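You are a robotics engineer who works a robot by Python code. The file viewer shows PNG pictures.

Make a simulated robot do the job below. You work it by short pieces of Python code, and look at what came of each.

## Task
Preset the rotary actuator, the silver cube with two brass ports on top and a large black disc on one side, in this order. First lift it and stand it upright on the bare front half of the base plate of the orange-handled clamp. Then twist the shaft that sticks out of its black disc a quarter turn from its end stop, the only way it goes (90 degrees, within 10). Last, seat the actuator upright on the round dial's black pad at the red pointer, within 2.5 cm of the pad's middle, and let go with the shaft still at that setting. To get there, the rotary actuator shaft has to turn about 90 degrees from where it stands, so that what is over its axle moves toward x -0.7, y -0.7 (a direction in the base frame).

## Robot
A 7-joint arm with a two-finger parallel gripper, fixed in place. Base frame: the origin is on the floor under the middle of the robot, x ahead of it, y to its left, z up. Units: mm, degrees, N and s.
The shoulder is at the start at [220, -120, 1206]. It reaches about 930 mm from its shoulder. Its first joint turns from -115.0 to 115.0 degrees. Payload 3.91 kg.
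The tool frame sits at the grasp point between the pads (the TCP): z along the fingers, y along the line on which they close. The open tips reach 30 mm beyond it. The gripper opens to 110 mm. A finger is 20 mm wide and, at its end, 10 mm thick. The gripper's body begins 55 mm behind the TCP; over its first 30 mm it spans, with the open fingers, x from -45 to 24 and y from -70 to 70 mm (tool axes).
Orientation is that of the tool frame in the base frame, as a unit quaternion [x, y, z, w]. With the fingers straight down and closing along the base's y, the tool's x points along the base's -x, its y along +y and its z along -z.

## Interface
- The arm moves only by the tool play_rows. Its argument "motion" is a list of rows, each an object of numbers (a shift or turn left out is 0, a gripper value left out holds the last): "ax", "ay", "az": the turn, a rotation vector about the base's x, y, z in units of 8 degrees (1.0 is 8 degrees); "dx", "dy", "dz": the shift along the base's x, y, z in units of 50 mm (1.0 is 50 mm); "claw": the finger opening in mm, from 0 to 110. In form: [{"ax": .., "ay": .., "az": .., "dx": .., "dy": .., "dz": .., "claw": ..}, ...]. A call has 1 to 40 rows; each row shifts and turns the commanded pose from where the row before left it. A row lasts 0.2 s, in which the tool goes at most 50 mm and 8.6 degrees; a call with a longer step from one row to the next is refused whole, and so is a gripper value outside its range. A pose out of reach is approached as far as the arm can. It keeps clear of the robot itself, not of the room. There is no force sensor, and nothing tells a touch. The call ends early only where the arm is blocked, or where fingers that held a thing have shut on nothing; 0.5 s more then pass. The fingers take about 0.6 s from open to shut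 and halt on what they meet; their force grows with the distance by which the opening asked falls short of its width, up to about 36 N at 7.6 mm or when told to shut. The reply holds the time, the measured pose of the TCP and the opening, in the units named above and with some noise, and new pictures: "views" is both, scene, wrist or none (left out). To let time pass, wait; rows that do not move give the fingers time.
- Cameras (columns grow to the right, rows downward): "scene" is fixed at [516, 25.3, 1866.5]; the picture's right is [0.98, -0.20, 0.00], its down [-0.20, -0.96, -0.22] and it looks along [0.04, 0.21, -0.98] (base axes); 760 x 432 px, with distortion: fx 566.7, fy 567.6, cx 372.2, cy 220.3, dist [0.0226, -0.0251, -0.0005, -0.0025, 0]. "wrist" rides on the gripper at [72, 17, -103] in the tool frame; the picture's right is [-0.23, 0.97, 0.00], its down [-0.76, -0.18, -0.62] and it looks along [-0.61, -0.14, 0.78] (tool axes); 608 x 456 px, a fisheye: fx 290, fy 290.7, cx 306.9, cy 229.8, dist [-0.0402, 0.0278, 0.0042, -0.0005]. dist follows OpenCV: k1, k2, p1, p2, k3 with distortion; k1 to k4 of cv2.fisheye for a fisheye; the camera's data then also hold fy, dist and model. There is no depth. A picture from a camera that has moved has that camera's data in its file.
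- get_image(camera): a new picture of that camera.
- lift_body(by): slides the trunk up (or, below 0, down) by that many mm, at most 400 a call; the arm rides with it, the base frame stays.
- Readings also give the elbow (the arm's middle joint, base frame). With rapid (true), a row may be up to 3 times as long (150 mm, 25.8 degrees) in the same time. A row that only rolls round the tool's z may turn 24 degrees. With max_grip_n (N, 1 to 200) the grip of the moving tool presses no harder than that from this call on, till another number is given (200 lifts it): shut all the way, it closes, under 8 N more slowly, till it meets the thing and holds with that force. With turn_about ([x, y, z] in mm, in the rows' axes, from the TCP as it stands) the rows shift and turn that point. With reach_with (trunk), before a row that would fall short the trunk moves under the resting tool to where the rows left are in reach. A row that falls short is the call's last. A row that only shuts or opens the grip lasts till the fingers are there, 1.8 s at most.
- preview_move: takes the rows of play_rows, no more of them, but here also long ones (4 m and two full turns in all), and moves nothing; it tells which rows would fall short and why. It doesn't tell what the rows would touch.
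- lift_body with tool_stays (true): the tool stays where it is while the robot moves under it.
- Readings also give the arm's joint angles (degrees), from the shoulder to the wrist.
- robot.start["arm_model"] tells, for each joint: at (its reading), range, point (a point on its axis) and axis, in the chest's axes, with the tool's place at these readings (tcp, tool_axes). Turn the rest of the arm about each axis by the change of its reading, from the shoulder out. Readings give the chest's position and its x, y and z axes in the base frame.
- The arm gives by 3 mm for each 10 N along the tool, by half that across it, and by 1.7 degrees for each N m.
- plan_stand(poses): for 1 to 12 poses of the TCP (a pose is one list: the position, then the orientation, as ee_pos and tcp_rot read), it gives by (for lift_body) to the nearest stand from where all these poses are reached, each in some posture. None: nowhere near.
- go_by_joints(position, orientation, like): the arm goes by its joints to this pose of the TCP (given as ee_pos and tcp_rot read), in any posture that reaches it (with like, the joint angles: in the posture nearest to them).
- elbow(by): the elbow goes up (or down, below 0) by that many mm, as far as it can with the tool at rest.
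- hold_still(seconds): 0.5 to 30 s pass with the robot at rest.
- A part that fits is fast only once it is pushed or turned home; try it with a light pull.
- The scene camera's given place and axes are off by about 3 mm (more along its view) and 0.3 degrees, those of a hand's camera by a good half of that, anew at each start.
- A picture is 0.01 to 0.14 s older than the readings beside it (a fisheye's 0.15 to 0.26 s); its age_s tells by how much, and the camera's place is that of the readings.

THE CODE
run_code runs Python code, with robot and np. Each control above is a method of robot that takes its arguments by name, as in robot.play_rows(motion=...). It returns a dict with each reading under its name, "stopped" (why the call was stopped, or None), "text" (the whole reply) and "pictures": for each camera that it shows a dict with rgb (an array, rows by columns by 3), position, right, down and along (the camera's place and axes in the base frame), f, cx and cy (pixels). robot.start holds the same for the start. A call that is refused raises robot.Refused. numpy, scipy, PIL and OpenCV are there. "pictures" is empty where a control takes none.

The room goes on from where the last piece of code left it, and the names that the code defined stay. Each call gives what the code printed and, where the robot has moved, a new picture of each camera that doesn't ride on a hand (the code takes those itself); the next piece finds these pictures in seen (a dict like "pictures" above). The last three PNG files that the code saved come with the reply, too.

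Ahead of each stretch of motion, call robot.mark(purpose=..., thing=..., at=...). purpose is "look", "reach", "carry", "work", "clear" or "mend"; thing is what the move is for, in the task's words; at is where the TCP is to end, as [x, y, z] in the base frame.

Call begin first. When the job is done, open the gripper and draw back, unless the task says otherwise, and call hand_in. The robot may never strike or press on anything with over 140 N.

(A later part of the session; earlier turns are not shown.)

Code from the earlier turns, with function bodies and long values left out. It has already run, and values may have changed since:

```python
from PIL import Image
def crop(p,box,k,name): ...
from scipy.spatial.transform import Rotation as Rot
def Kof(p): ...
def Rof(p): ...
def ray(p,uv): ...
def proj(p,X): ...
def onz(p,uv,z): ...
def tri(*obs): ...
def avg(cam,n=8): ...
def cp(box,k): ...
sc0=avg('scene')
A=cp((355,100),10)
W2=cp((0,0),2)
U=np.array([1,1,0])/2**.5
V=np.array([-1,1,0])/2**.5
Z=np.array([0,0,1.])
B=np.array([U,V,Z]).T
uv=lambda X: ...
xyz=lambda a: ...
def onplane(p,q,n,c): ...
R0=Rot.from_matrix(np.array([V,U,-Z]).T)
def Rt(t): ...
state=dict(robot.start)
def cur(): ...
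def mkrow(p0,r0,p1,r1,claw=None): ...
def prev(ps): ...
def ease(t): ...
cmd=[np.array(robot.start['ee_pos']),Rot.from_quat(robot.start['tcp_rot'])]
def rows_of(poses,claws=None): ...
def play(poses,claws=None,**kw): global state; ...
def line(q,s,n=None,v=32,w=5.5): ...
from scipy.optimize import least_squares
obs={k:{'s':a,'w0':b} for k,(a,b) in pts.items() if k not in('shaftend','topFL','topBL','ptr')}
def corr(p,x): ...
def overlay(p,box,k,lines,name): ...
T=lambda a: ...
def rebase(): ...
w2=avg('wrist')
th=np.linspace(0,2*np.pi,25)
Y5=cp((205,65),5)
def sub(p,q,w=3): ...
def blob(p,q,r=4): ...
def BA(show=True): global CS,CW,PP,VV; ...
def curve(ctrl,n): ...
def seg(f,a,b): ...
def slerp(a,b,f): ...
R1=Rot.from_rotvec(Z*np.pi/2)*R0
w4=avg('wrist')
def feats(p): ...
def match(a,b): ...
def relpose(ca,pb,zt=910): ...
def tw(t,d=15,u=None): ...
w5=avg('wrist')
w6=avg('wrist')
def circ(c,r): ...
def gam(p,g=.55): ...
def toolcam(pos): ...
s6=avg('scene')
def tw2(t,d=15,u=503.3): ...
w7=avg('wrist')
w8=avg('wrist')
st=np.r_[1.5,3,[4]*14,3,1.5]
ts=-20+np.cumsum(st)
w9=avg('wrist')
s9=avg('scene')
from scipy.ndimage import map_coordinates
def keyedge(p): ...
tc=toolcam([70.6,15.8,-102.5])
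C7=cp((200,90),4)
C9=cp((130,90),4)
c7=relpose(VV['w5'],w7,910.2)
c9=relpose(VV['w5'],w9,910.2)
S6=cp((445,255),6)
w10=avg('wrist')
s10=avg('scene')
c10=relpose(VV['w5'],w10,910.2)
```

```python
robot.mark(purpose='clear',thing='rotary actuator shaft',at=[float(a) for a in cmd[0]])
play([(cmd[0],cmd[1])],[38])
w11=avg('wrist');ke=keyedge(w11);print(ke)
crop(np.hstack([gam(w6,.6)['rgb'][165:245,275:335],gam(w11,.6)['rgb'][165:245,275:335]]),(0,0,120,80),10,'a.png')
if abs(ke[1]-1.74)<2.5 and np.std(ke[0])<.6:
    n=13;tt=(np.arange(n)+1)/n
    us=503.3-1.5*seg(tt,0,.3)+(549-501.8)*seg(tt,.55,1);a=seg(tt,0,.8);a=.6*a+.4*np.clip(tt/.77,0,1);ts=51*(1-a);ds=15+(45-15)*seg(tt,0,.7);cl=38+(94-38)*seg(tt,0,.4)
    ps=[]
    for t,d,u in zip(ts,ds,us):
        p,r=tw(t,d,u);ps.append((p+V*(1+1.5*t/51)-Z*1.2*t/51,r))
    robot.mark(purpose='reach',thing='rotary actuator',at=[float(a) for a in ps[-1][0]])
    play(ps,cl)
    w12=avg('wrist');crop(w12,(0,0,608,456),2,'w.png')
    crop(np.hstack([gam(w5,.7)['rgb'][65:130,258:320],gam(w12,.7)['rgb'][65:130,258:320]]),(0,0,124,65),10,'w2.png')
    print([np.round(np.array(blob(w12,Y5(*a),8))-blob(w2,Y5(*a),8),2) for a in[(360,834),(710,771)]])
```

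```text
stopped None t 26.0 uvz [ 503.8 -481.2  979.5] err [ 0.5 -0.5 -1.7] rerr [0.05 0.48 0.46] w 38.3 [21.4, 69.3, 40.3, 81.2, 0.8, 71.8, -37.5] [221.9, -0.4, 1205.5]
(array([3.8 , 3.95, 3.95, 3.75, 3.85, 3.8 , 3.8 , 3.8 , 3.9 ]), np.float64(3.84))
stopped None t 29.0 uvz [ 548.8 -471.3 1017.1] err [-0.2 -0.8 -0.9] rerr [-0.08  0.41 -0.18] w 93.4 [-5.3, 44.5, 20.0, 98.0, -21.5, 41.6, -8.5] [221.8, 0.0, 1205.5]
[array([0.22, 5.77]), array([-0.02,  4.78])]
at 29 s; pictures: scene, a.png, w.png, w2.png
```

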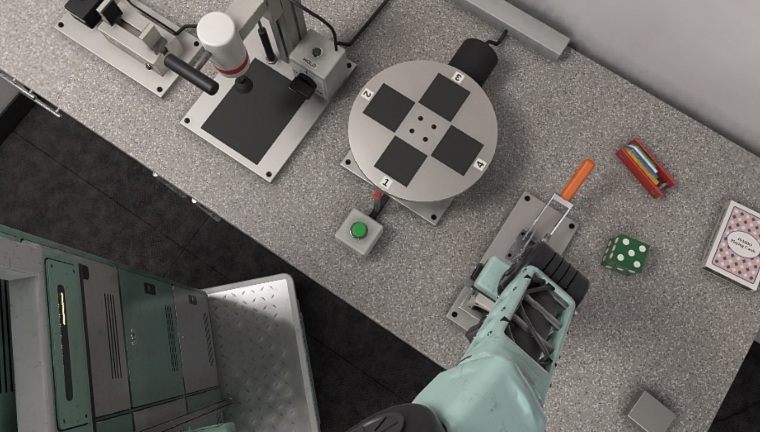

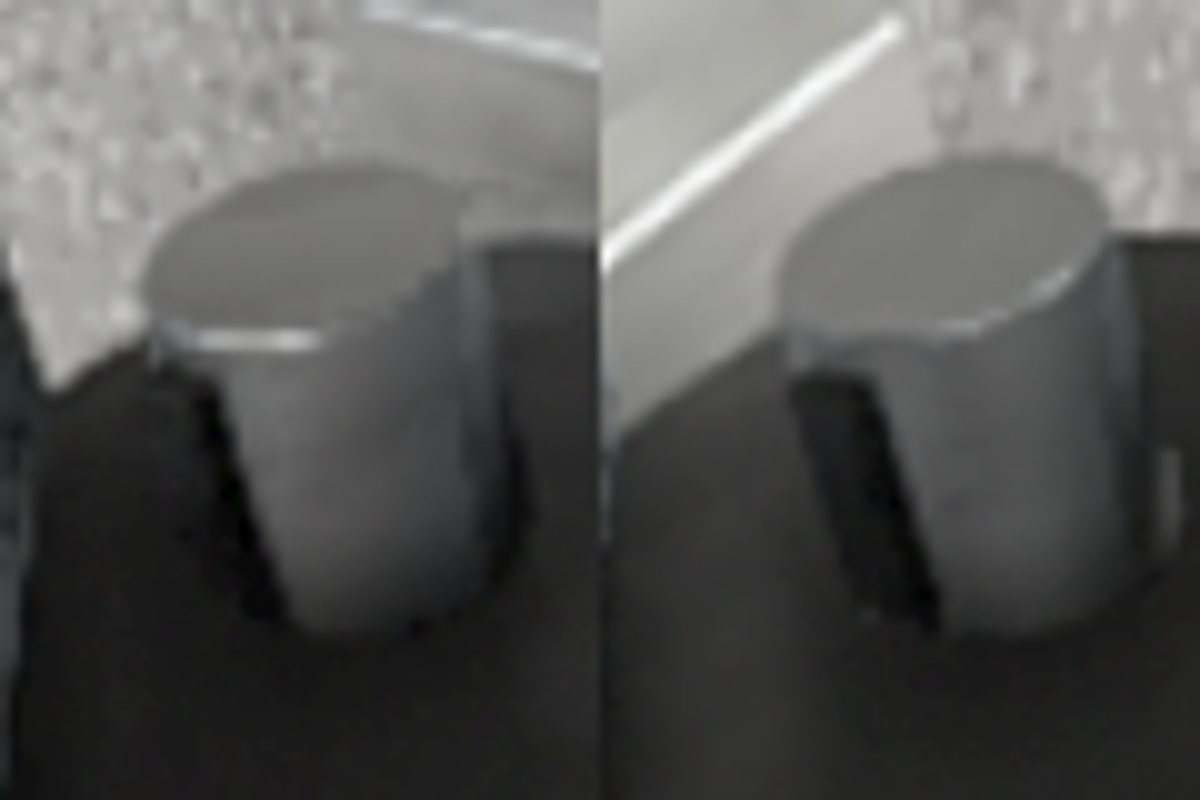

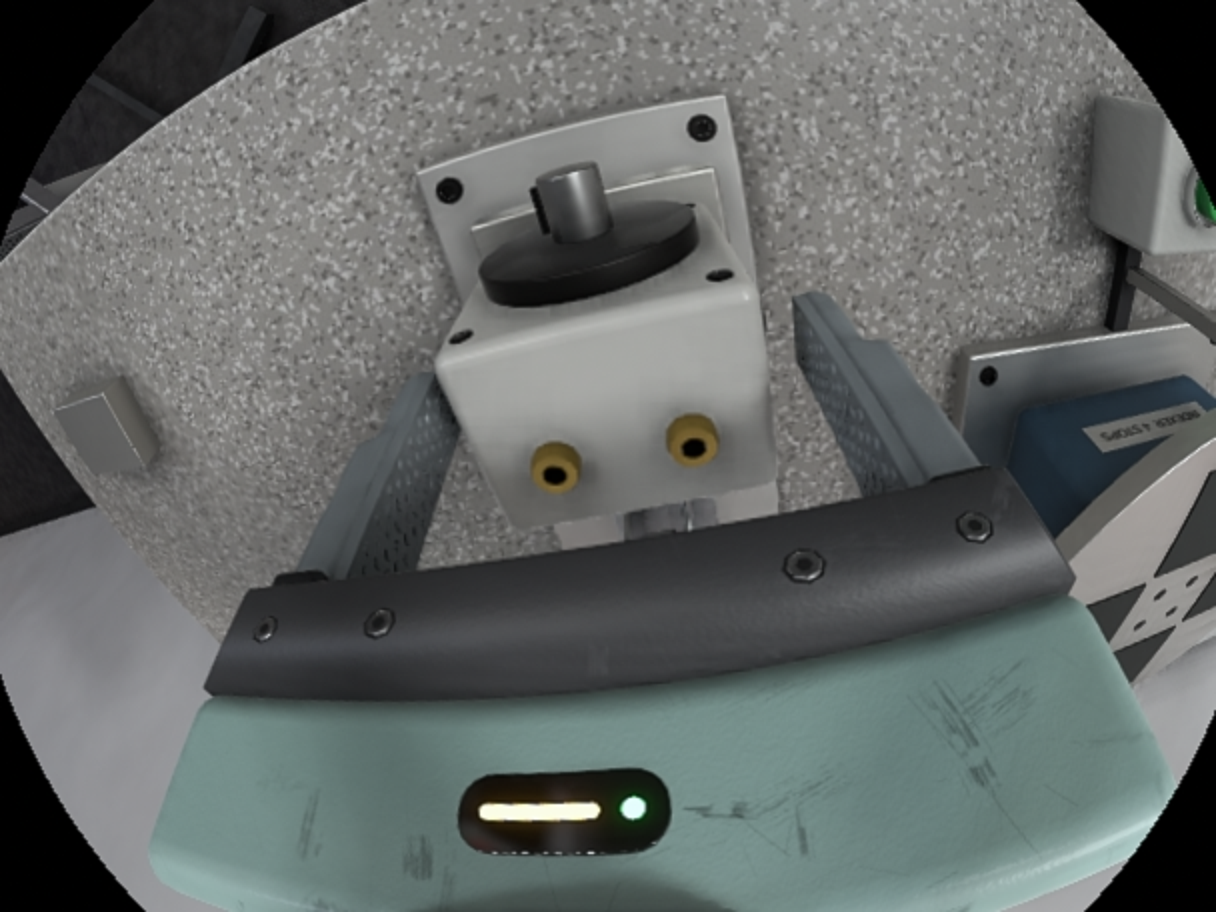

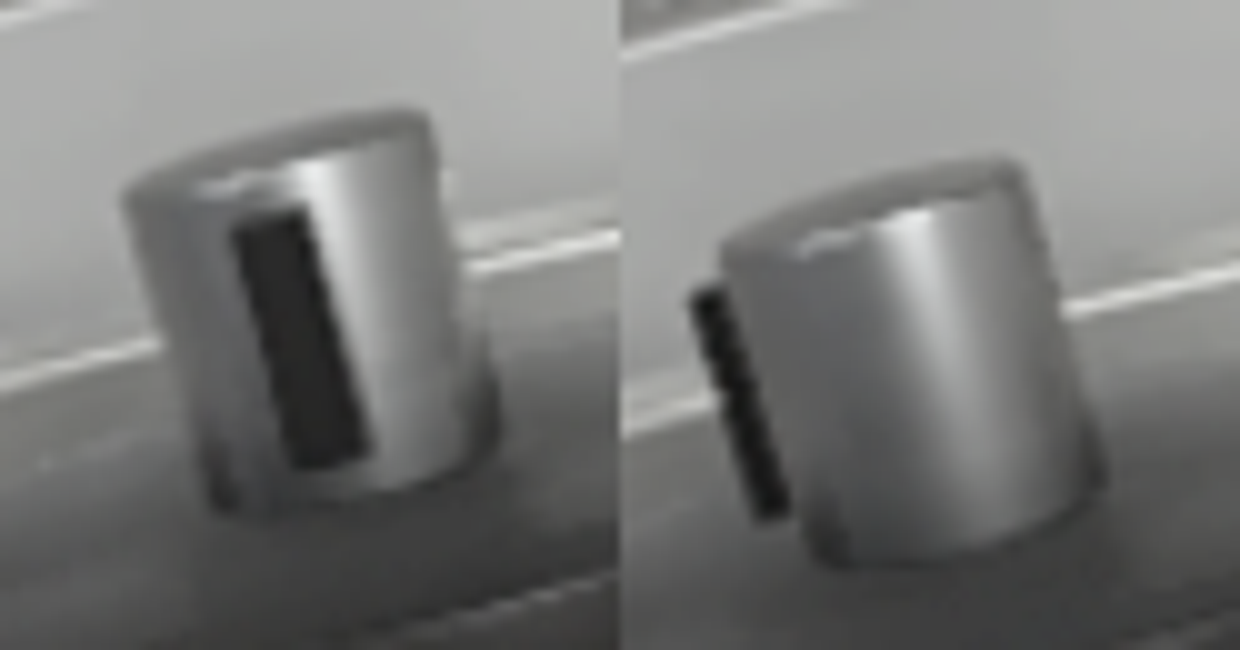

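```python
robot.mark(purpose='reach',thing='rotary actuator',at=[float(a) for a in cmd[0]])
play([(cmd[0],cmd[1])],[0])
w13=avg('wrist')
PQ=[W2(555,474),W2(693,447)]
if 69<state['width']<75:
    n=21;a0=uv(cmd[0])
    Q,f=curve([a0,[548,a0[1],1105],[547,a0[1],1170],[548,-360,1185],[632,-236,1190],[643,-223.5,1165],[643,-223.5,1128]],n)
    tt=(np.arange(n)+1)/n
    ang=np.cumsum(np.clip(np.minimum(tt-.27,.98-tt)/.11,0,1));ang/=ang[-1]
    ps=[(xyz(q),slerp(R1,R0,a)) for q,a in zip(Q,ang)]
    mn=[round(min(np.linalg.norm(np.maximum(np.abs(r.inv().apply(xyz(o)-p)-[0,0,50])-[35,42,48],0)) for o in([605,-463,1066],[605,-482,1066],[605,-463,1045],[640,-463,1065]))) for p,r in ps]
    print(mn,np.diff(ang).max()*90)
    pv=robot.preview_move(motion=rows_of(ps));print(pv['text'])
    if min(mn)>15 and 'every row' in pv['text']:
        robot.mark(purpose='carry',thing='rotary actuator',at=[float(a) for a in xyz([643,-223.5,1114.6])])
        play(ps)
        w14=avg('wrist');crop(w14,(0,0,608,456),2,'w.png')
        print([np.round(np.array(blob(w14,a,8))-blob(w13,a,8),2) for a in PQ])
```

```text
stopped None t 30.1 uvz [ 550.2 -470.  1017.5] err [ 1.2  0.5 -0.5] rerr [-0.21  0.09  0.03] w 79.8 [-5.4, 44.3, 19.9, 98.2, -21.6, 41.4, -8.5] [221.9, -0.1, 1205.5]
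at 30 s; pictures: scene
```

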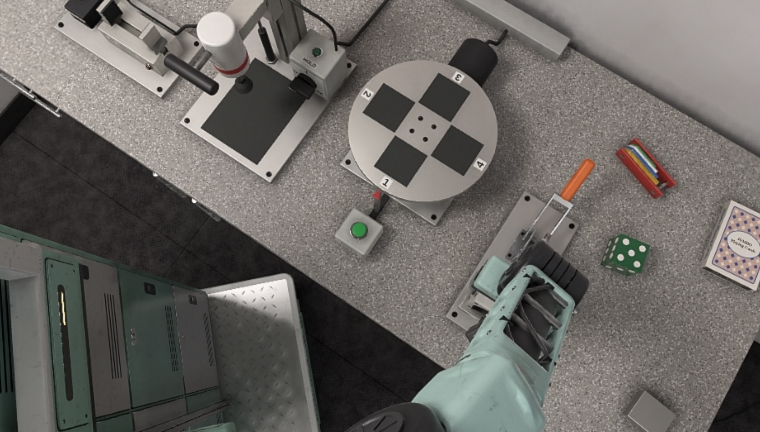

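```python
crop(gam(w13,.8),(190,65,440,285),5,'w.png');crop(gam(w4,.8),(190,65,440,285),5,'w2.png')
s13=avg('scene');crop(gam(s13,.8),(445,245,525,335),11,'a.png')
for n,p,qs in[('w4',w4,[Y5(360,834),Y5(710,771),Y5(131,485),Y5(780,341)]),('w12',w12,PQ+[W2(461,337),W2(719,275)]),('w13',w13,PQ+[W2(461,337),W2(719,275)])]:
    b=[blob(p,a,8) for a in qs];X=[onz(tc,a,z) for a,z in zip(b,(0,0,13.3,13.3))];print(n,np.round(X,1).tolist(),np.linalg.norm(X[0]-X[1]).round(2),np.linalg.norm(X[2]-X[3]).round(2))
c13=relpose(VV['w3'],w13,910.2);c4=relpose(VV['w3'],w4,910.2);print(uv(c13['position']-c4['position']))
```

```text
w4 [[-6.8, -16.2, 0.0], [-7.1, 15.8, 0.0], [26.5, -29.2, 13.3], [26.0, 29.1, 13.3]] 32.09 58.27
w12 [[-10.1, -17.2, 0.0], [-9.7, 15.4, 0.0], [23.5, -30.7, 13.3], [24.1, 28.2, 13.3]] 32.58 58.94
w13 [[-8.1, -16.8, 0.0], [-8.0, 15.8, 0.0], [25.7, -30.3, 13.3], [25.9, 28.9, 13.3]] 32.61 59.16
n 1106 med 0.06 [ 0.21  1.31  0.25 -0.02  0.02  0.1 ]
n 1150 med 0.06 [0.03 0.84 0.55 0.02 0.22 0.31]
[ 0.6  2.  -1.9]
at 30 s; pictures: w.png, w2.png, a.png
```

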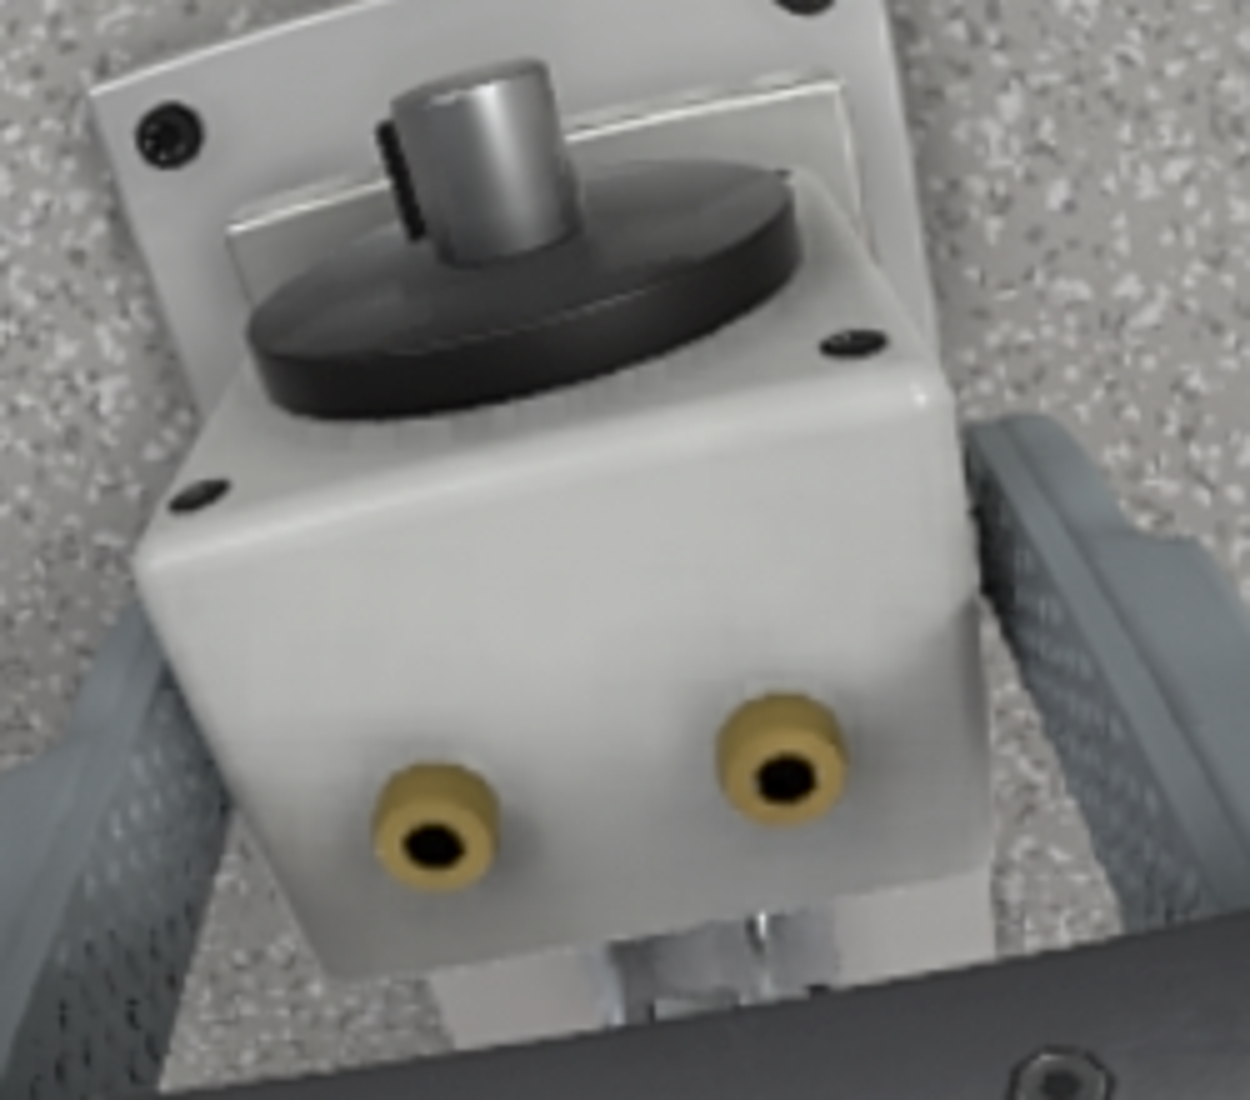

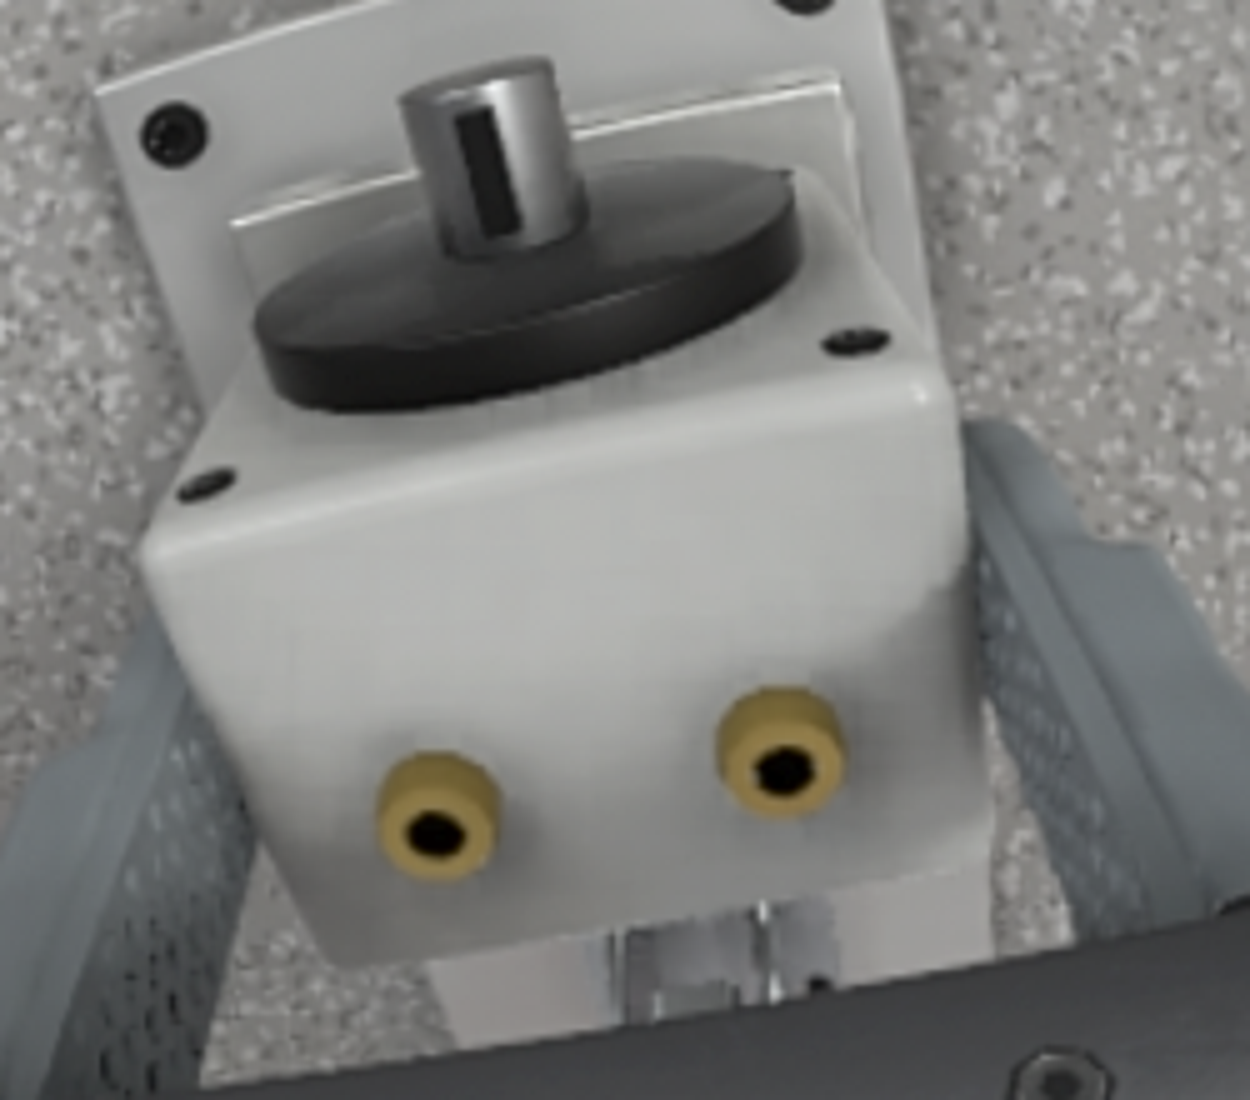

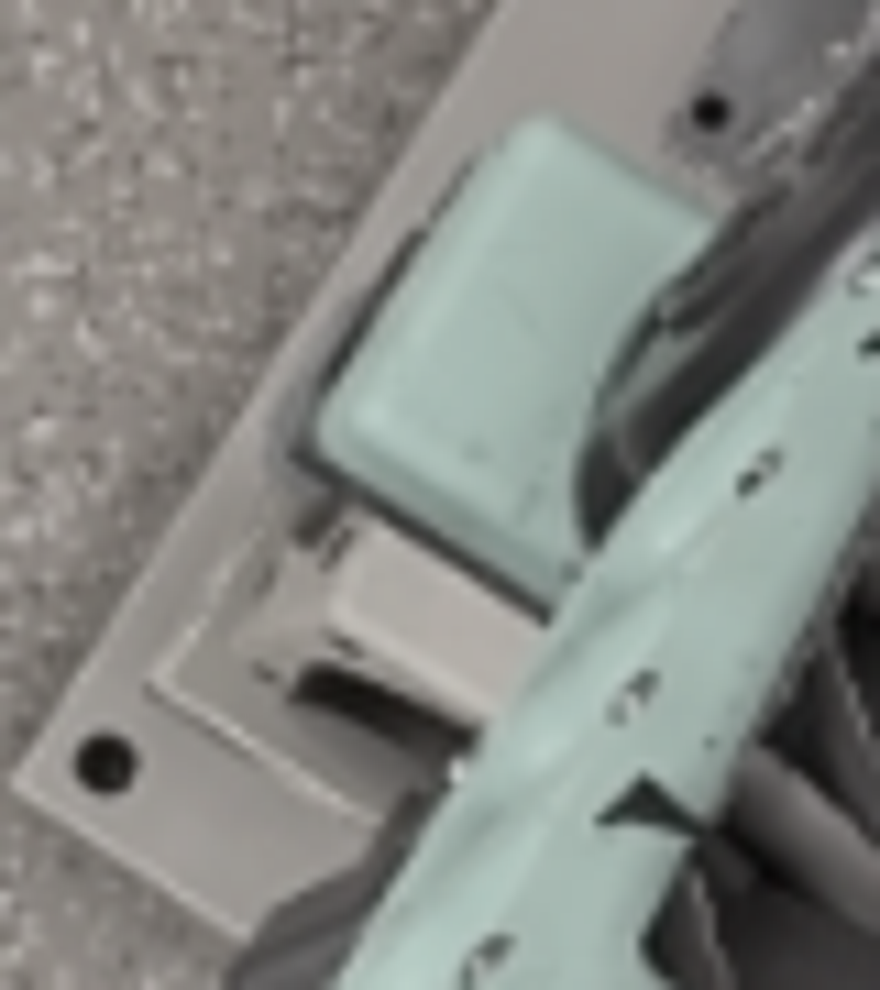

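```python
q=cmd[0]+Z*4+U*.5
robot.mark(purpose='mend',thing='rotary actuator',at=[float(a) for a in q])
play([(cmd[0],R1),(q,R1),(q,R1)],[86,86,0])
w13=avg('wrist');crop(gam(w13,.8),(190,65,440,285),5,'w.png')
QS=[Y5(360,834),Y5(710,771),Y5(131,485),Y5(780,341)]
def inhand(p):
    b=[blob(p,a,8) for a in QS];X=[onz(tc,a,z) for a,z in zip(b,(0,0,13.3,13.3))];print(np.round(X,1).tolist(),np.linalg.norm(X[0]-X[1]).round(2),np.linalg.norm(X[2]-X[3]).round(2))
inhand(w13)
c13=relpose(VV['w3'],w13,910.2);print(uv(c13['position']-c4['position']))
```

```text
stopped None t 32.3 uvz [ 548.4 -470.7 1020.4] err [-1.1 -0.2 -1.6] rerr [-0.06  0.15 -0.08] w 71.9 [-5.2, 44.2, 20.1, 97.9, -21.3, 42.0, -8.8] [221.9, 0.0, 1205.5]
[[-5.6, -15.8, 0.0], [-5.4, 15.9, 0.0], [27.2, -29.1, 13.3], [27.4, 28.7, 13.3]] 31.76 57.75
n 1129 med 0.06 [ 0.45  0.46 -0.11  0.05  0.07  0.06]
[1.5 1.9 1.1]
at 32 s; pictures: scene, w.png
```

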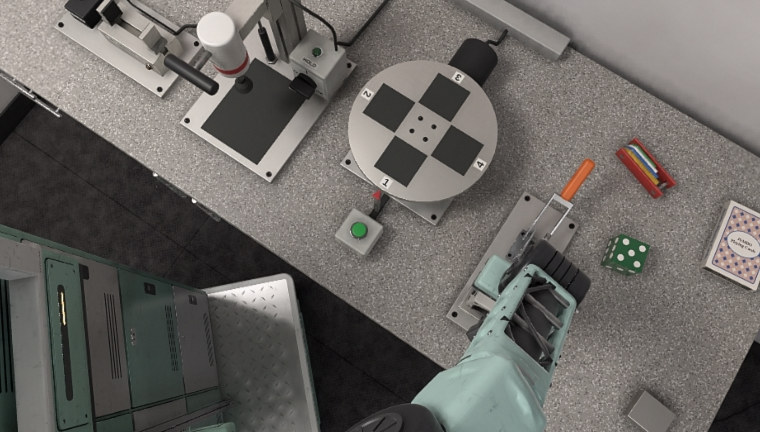

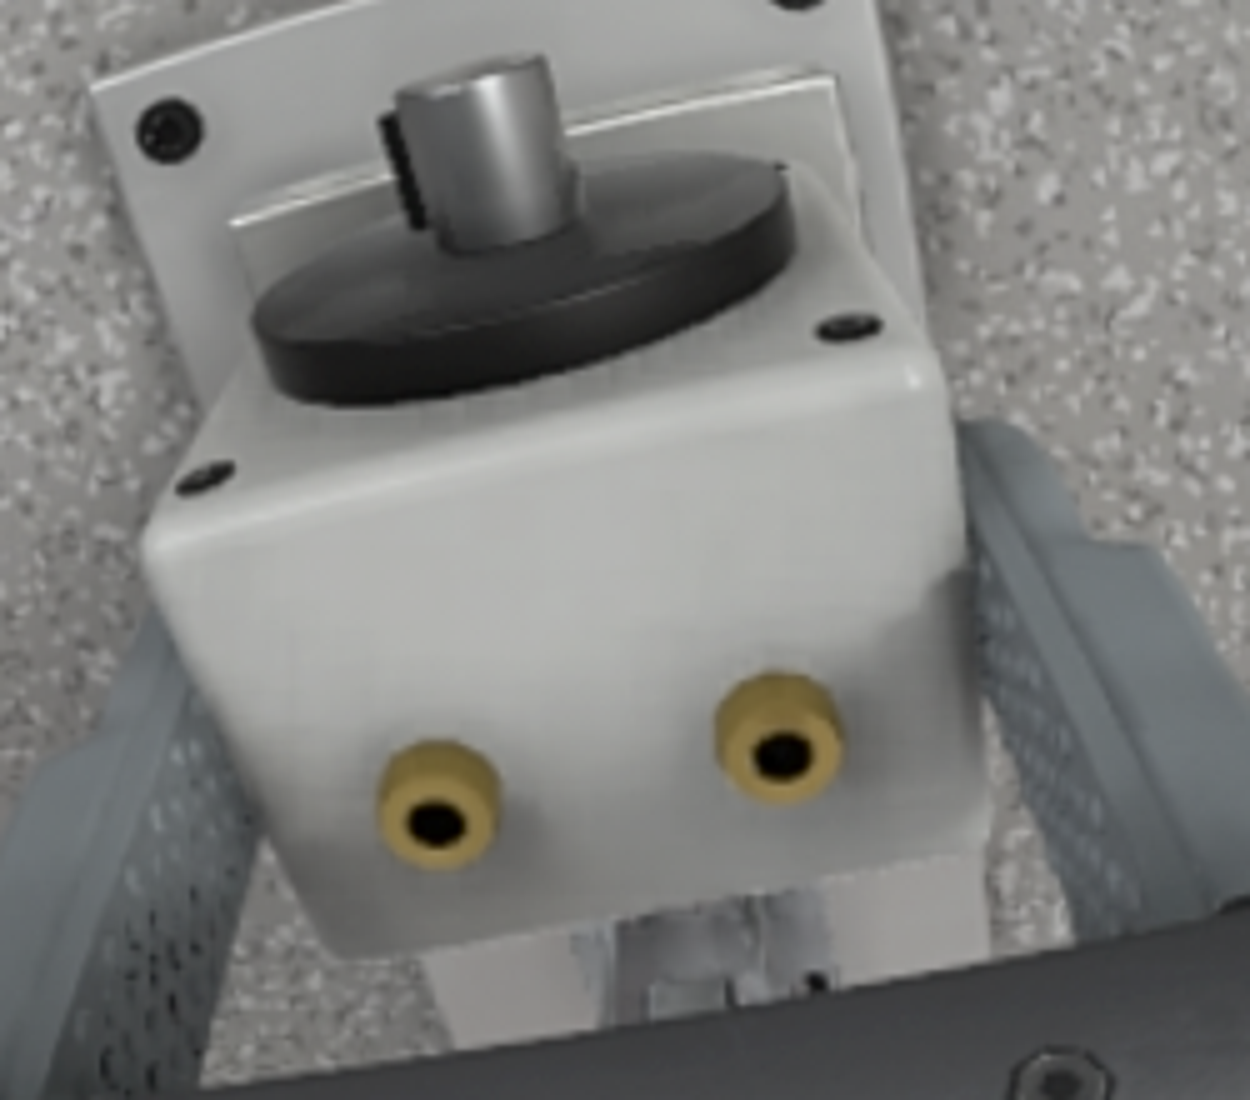

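```python
n=21;a0=uv(cmd[0])
Q,f=curve([a0,[548,a0[1],1105],[547,a0[1],1170],[548,-360,1185],[632,-236,1190],[643,-225.5,1165],[643,-225.5,1130]],n)
tt=(np.arange(n)+1)/n
ang=np.cumsum(np.clip(np.minimum(tt-.27,.98-tt)/.11,0,1));ang/=ang[-1]
ps=[(xyz(q),slerp(R1,R0,a)) for q,a in zip(Q,ang)]
mn=[round(min(np.linalg.norm(np.maximum(np.abs(r.inv().apply(xyz(o)-p)-[1,0,50])-[36,42,49],0)) for o in([605,-463,1066],[605,-482,1066],[605,-463,1045],[640,-463,1065]))) for p,r in ps]
print(mn,np.diff(ang).max()*90)
pv=robot.preview_move(motion=rows_of(ps));print(pv['text'])
if min(mn)>15 and 'every row' in pv['text']:
    robot.mark(purpose='carry',thing='rotary actuator',at=[float(a) for a in xyz([643,-225.5,1116])])
    play(ps)
    w14=avg('wrist');crop(w14,(0,0,608,456),2,'w.png');inhand(w14)
```

```text
[29, 24, 21, 21, 22, 22, 22, 24, 32, 45, 61, 82, 104, 127, 149, 170, 187, 196, 201, 202, 202] 7.112555593568256
every row is in reach
stopped None t 37.4 uvz [ 642.5 -225.2 1129.2] err [-0.5  0.3 -0.8] rerr [0.12 0.3  0.08] w 71.9 [-41.4, 38.1, 7.8, 84.1, -5.6, 58.4, 95.4] [221.9, 0.2, 1204.2]
[[-5.6, -15.8, 0.0], [-5.4, 15.9, 0.0], [27.4, -29.2, 13.3], [27.4, 28.7, 13.3]] 31.74 57.86
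at 37 s; pictures: scene, w.png
```

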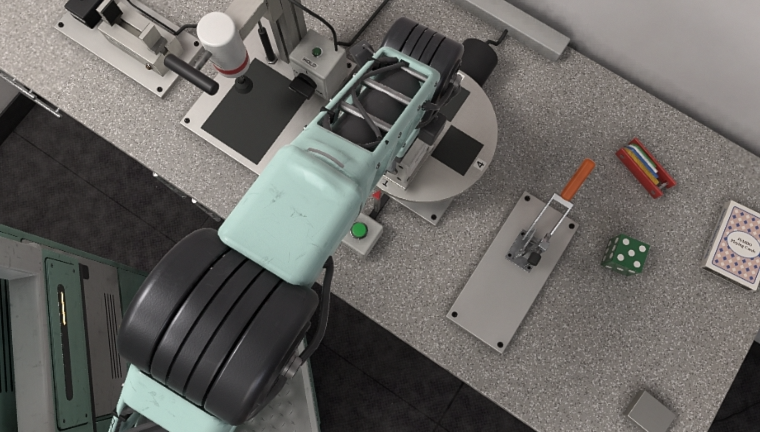

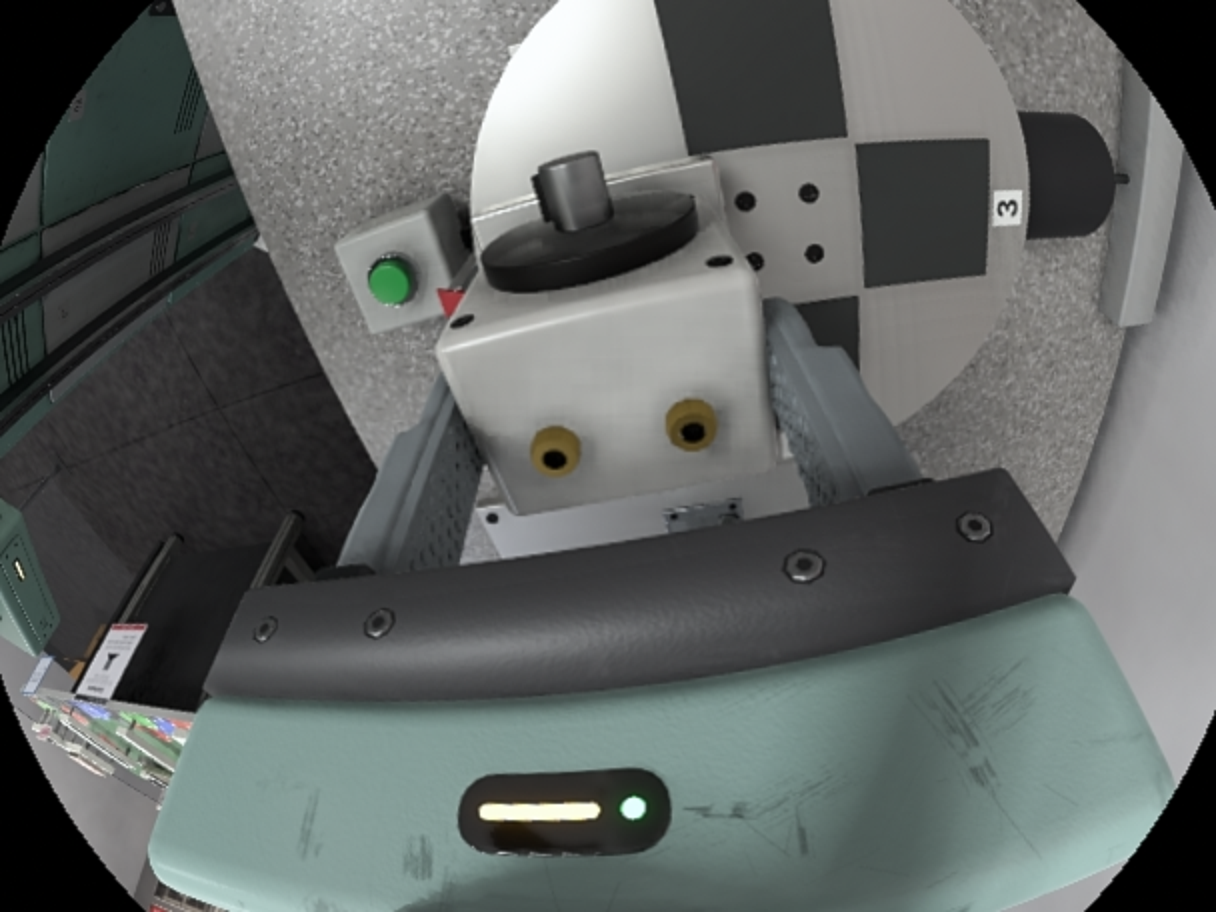

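```python
q=xyz([643,-225.5,1115.8])
robot.mark(purpose='carry',thing='rotary actuator',at=[float(a) for a in q])
play(line(q,R0,n=4))
w15=avg('wrist');inhand(w15)
def dialpose(p):
    ks=['hub1','hub2','hub3','plFL'];cs=['padc','padd','pade','padf','padg'];c=VV['w2']
    a=[blob(w2,obs[k]['w2'],7) for k in ks]+[sub(w2,obs[k]['w2']) for k in cs];b=[blob(p,obs[k]['w2'],7) for k in ks]+[sub(p,obs[k]['w2']) for k in cs]
    X=np.array([onz(c,q,PP[k][2]) for q,k in zip(a,ks+cs)]);b=np.array(b)
    ma,mb=match(w2,p);Y=np.array([onz(c,q,910.2) for q in ma]);m=((Y@U)>430)&((ma[:,0]<220)&(ma[:,1]<95)|(ma[:,0]>490)&(ma[:,0]<550)&(ma[:,1]>170)&(ma[:,1]<230))
    X=np.r_[X,Y[m]];b=np.r_[b,mb[m]]
    s=least_squares(lambda x:(proj(corr(c,x),X)-b).ravel(),np.zeros(6),loss='cauchy',f_scale=.5);print(len(X),np.median(abs(s.fun)).round(2),'cam vs pick',uv(corr(c,s.x)['position']-c['position']),s.x[3:].round(2))
dialpose(w15);crop(w15,(0,0,608,456),2,'w.png')
```

```text
stopped None t 38.5 uvz [ 641.1 -225.5 1116.2] err [-1.9  0.   0.4] rerr [0.17 0.19 0.33] w 71.9 [-41.4, 39.0, 7.8, 85.1, -5.6, 56.4, 95.3] [221.8, 0.1, 1204.3]
[[-5.6, -15.8, 0.0], [-5.4, 15.9, 0.0], [27.4, -29.2, 13.3], [27.4, 28.7, 13.3]] 31.74 57.84
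699 0.07 cam vs pick [-0.2  1.8  2.7] [-0.14 -0.04 -0.27]
at 38 s; pictures: scene, w.png
```

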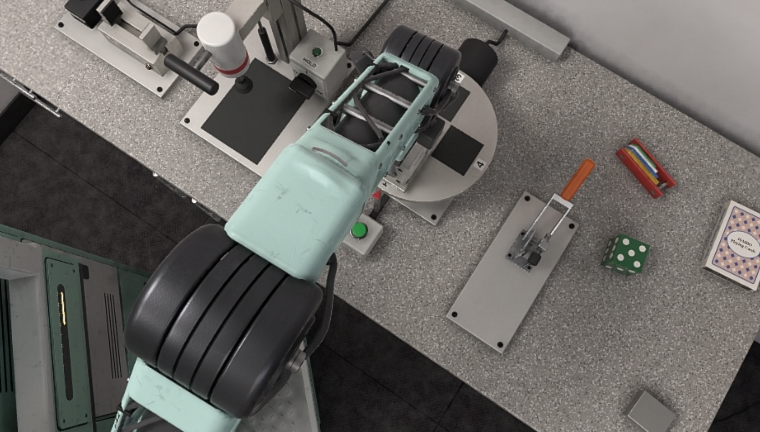

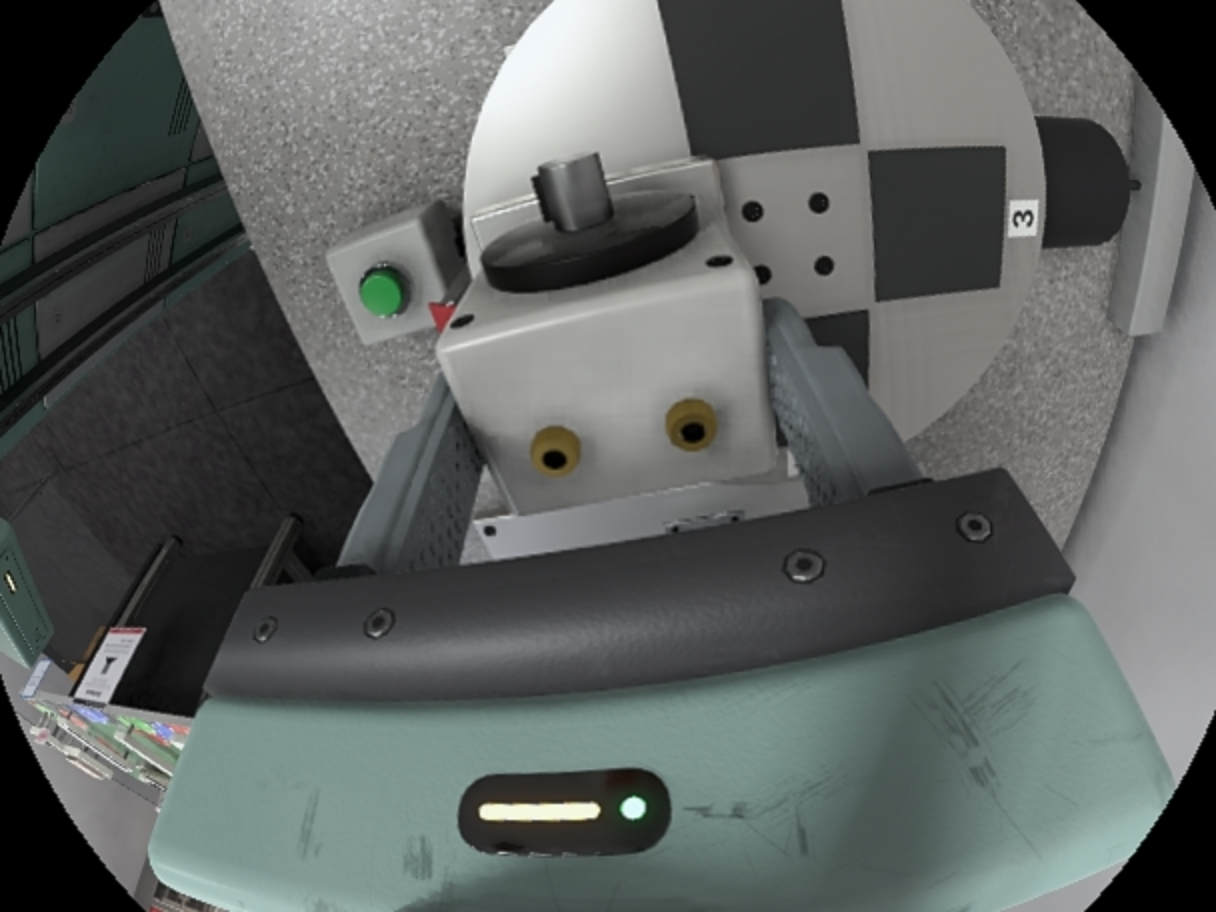

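```python
q=cmd[0]-Z*2
robot.mark(purpose='carry',thing='rotary actuator',at=[float(a) for a in q])
play([(q,R0)])
w16=avg('wrist');dialpose(w16)
Q,f=curve([uv(q),[643,-225.5,1175],[640,-224,1225],[560,-190,1260]],8)
robot.mark(purpose='clear',thing='rotary actuator',at=[float(a) for a in xyz(Q[-1])])
play([(q,R0)],[100])
w17=avg('wrist');inhand(w17)
if state['width']>95: play([(xyz(a),R0) for a in Q],[110]*len(Q))
w18=avg('wrist');s18=avg('scene');crop(w18,(0,0,608,456),2,'w.png')
crop(np.hstack([gam(p,.7)['rgb'][65:130,258:320] for p in(w13,w17)]),(0,0,124,65),10,'w2.png')
crop(np.hstack([p['rgb'][100:210,355:455] for p in(sc0,s18)]),(0,0,200,110),7,'a.png')
```

```text
stopped None t 38.8 uvz [ 641.1 -225.6 1116.2] err [-1.9 -0.1  2.4] rerr [0.17 0.19 0.33] w 71.9 [-41.4, 39.1, 7.8, 85.0, -5.5, 56.4, 95.2] [221.7, -0.1, 1204.4]
719 0.07 cam vs pick [-0.9  0.8  1.4] [ 0.08  0.02 -0.29]
stopped None t 39.6 uvz [ 642.5 -224.8 1112.5] err [-0.5  0.7 -1.3] rerr [ 0.47  0.07 -0.18] w 99.9 [-41.4, 39.3, 7.7, 85.1, -5.4, 56.0, 95.6] [221.6, 0.0, 1204.3]
[[-7.3, -17.2, 0.0], [-7.2, 15.2, 0.0], [26.5, -30.7, 13.3], [26.5, 28.2, 13.3]] 32.43 58.93
stopped None t 42.3 uvz [ 560.9 -190.1 1258.4] err [ 0.9 -0.1 -1.6] rerr [ 0.47  0.07 -0.18] w 109.7 [-42.5, 19.6, 10.7, 92.0, -3.4, 68.8, 99.0] [221.5, -0.1, 1204.2]
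at 42 s; pictures: scene, w.png, w2.png, a.png
```

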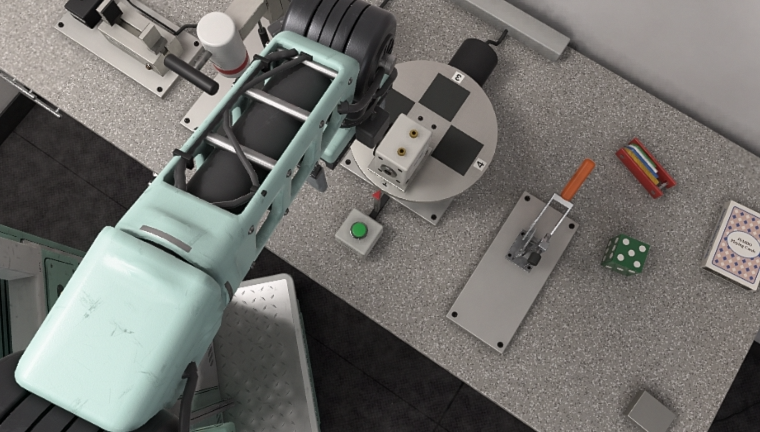

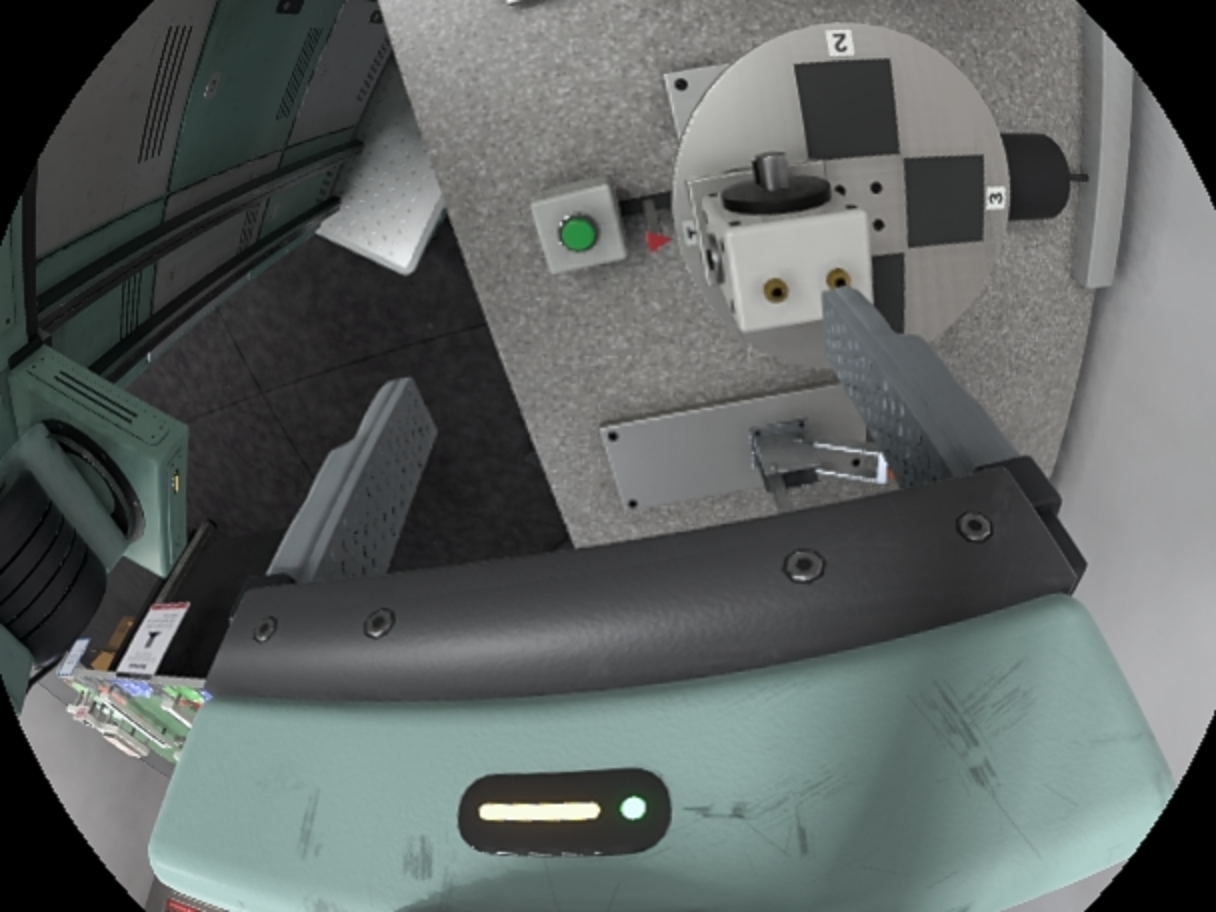

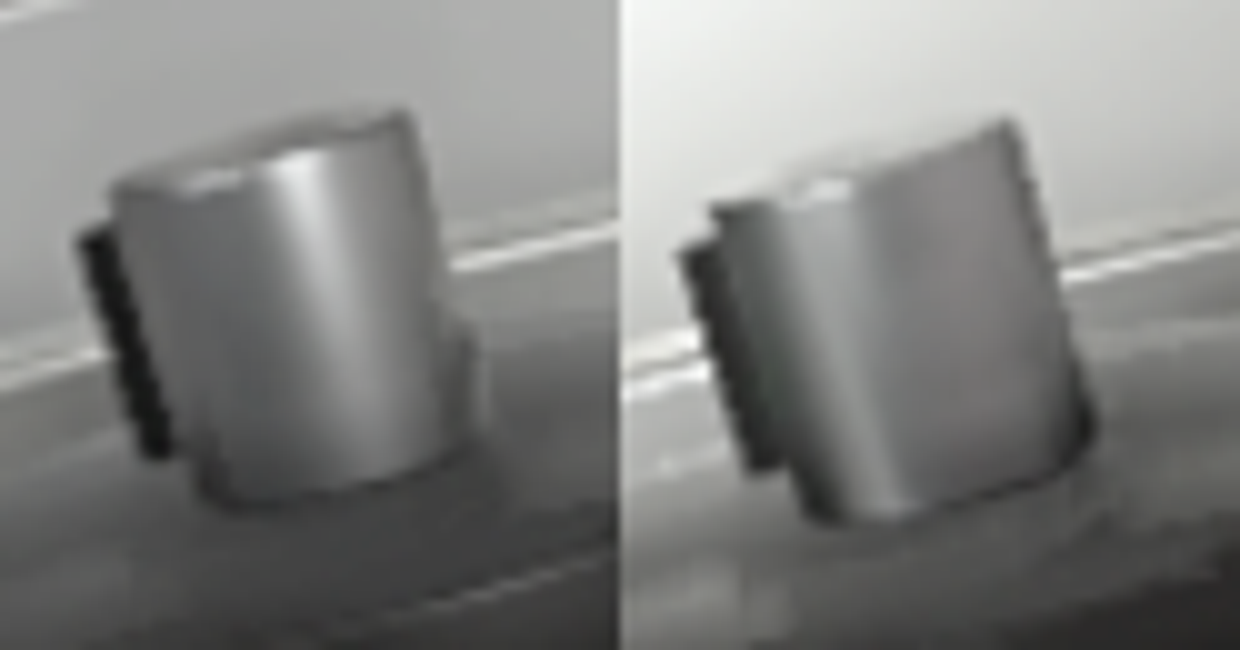

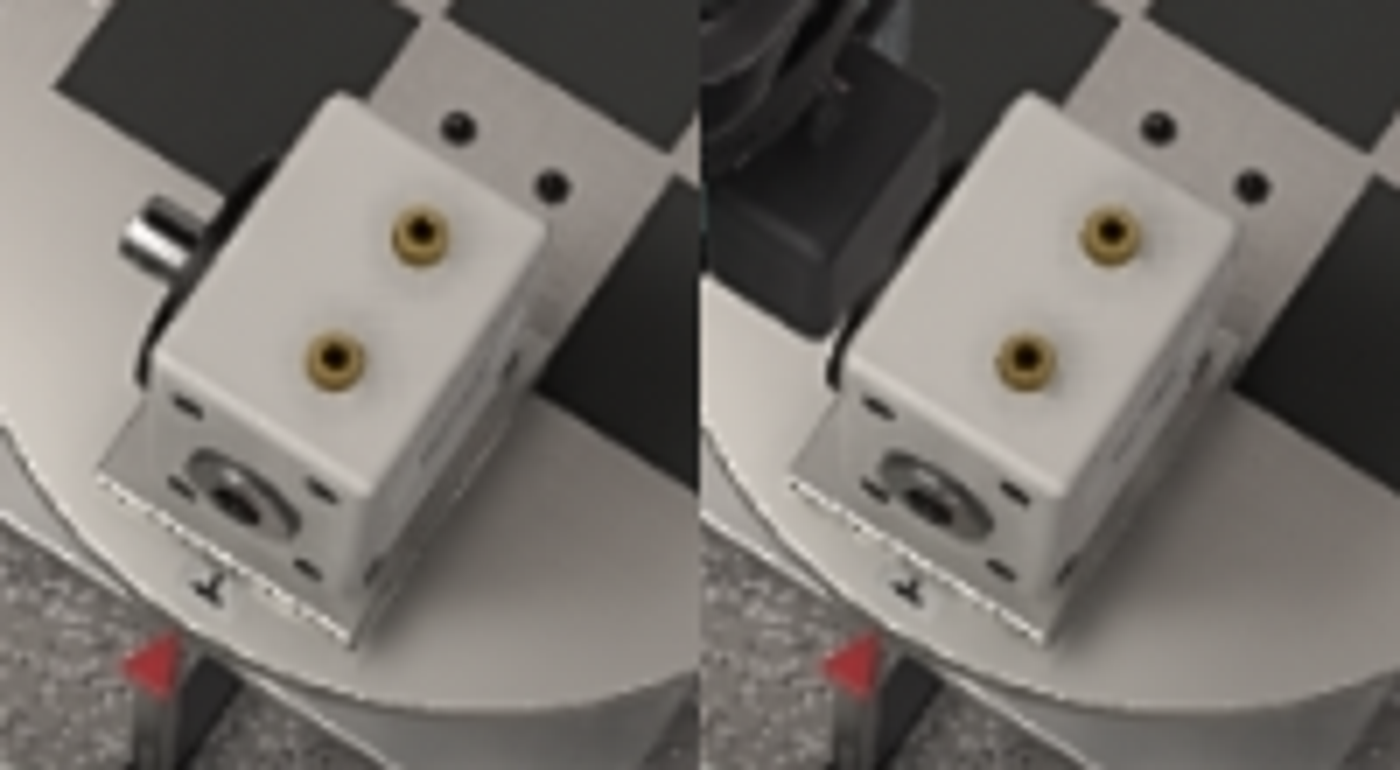

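```python
cs=corr(s18,CS)
pp=np.mean([onz(cs,blob(s18,(a[0]-1.3,a[1]),3),1115.5) for a in(A(478,510),A(602,328))],0)
PAD=np.mean([onz(cs,A(*q),1018) for q in[(402,352),(727,560),(515,875),(188,662)]],0)
print('body centre - pad centre',uv(pp+V*6-PAD)[:2])
c=corr(w18,CW);e=uv(onz(c,W2(769,157),1070.5));print(e)
L=[(np.array([xyz(e+[8*np.sin(t),0,8*np.cos(t)]) for t in th]),'yellow')]
for a,col in((70,'blue'),(90,'red'),(110,'green')):
    t=np.radians(a-14);L.append(([xyz(e+[-8*np.sin(t),v,8*np.cos(t)]) for v in(-2,-7)],col))
overlay(gam(c,.7),(365,68,405,103),24,L,'w.png')
d=np.abs(s18['rgb']/s18['rgb'][150:400,560:700].mean()-sc0['rgb']/sc0['rgb'][150:400,560:700].mean()).mean(2)
Image.fromarray(np.clip(d*500,0,255).astype(np.uint8)).save('a.png')
```

```text
body centre - pad centre [-1.1 -0.9]
[ 644.3 -174.5 1070.5]
at 42 s; pictures: w.png, a.png
```

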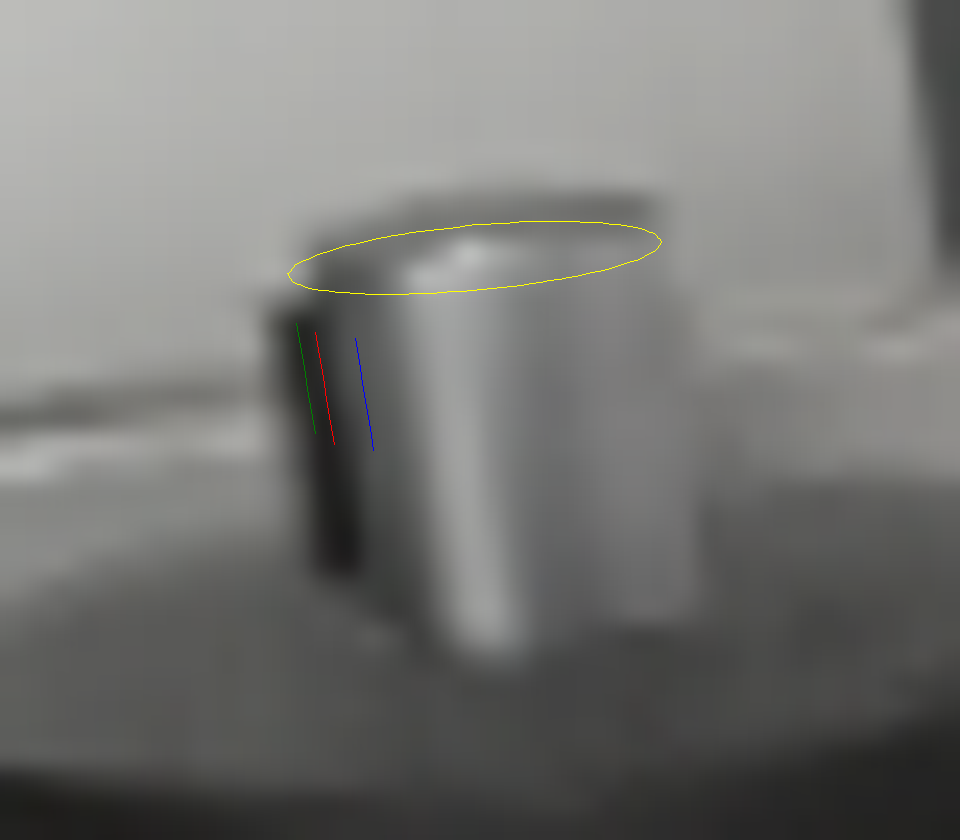

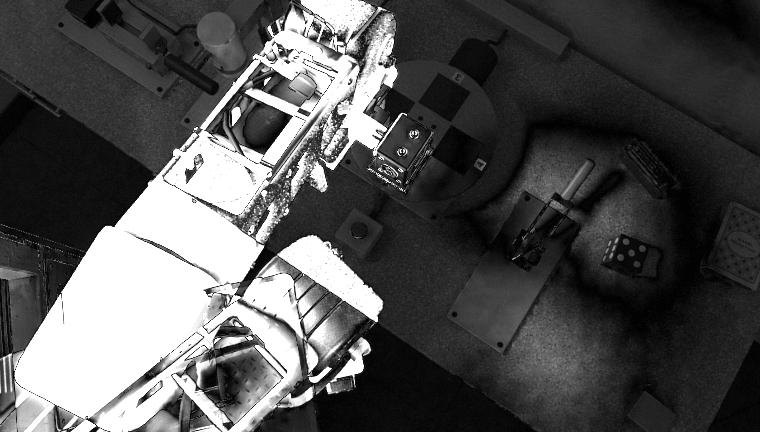

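Request:
hand_in()

```text
Handed in.
```

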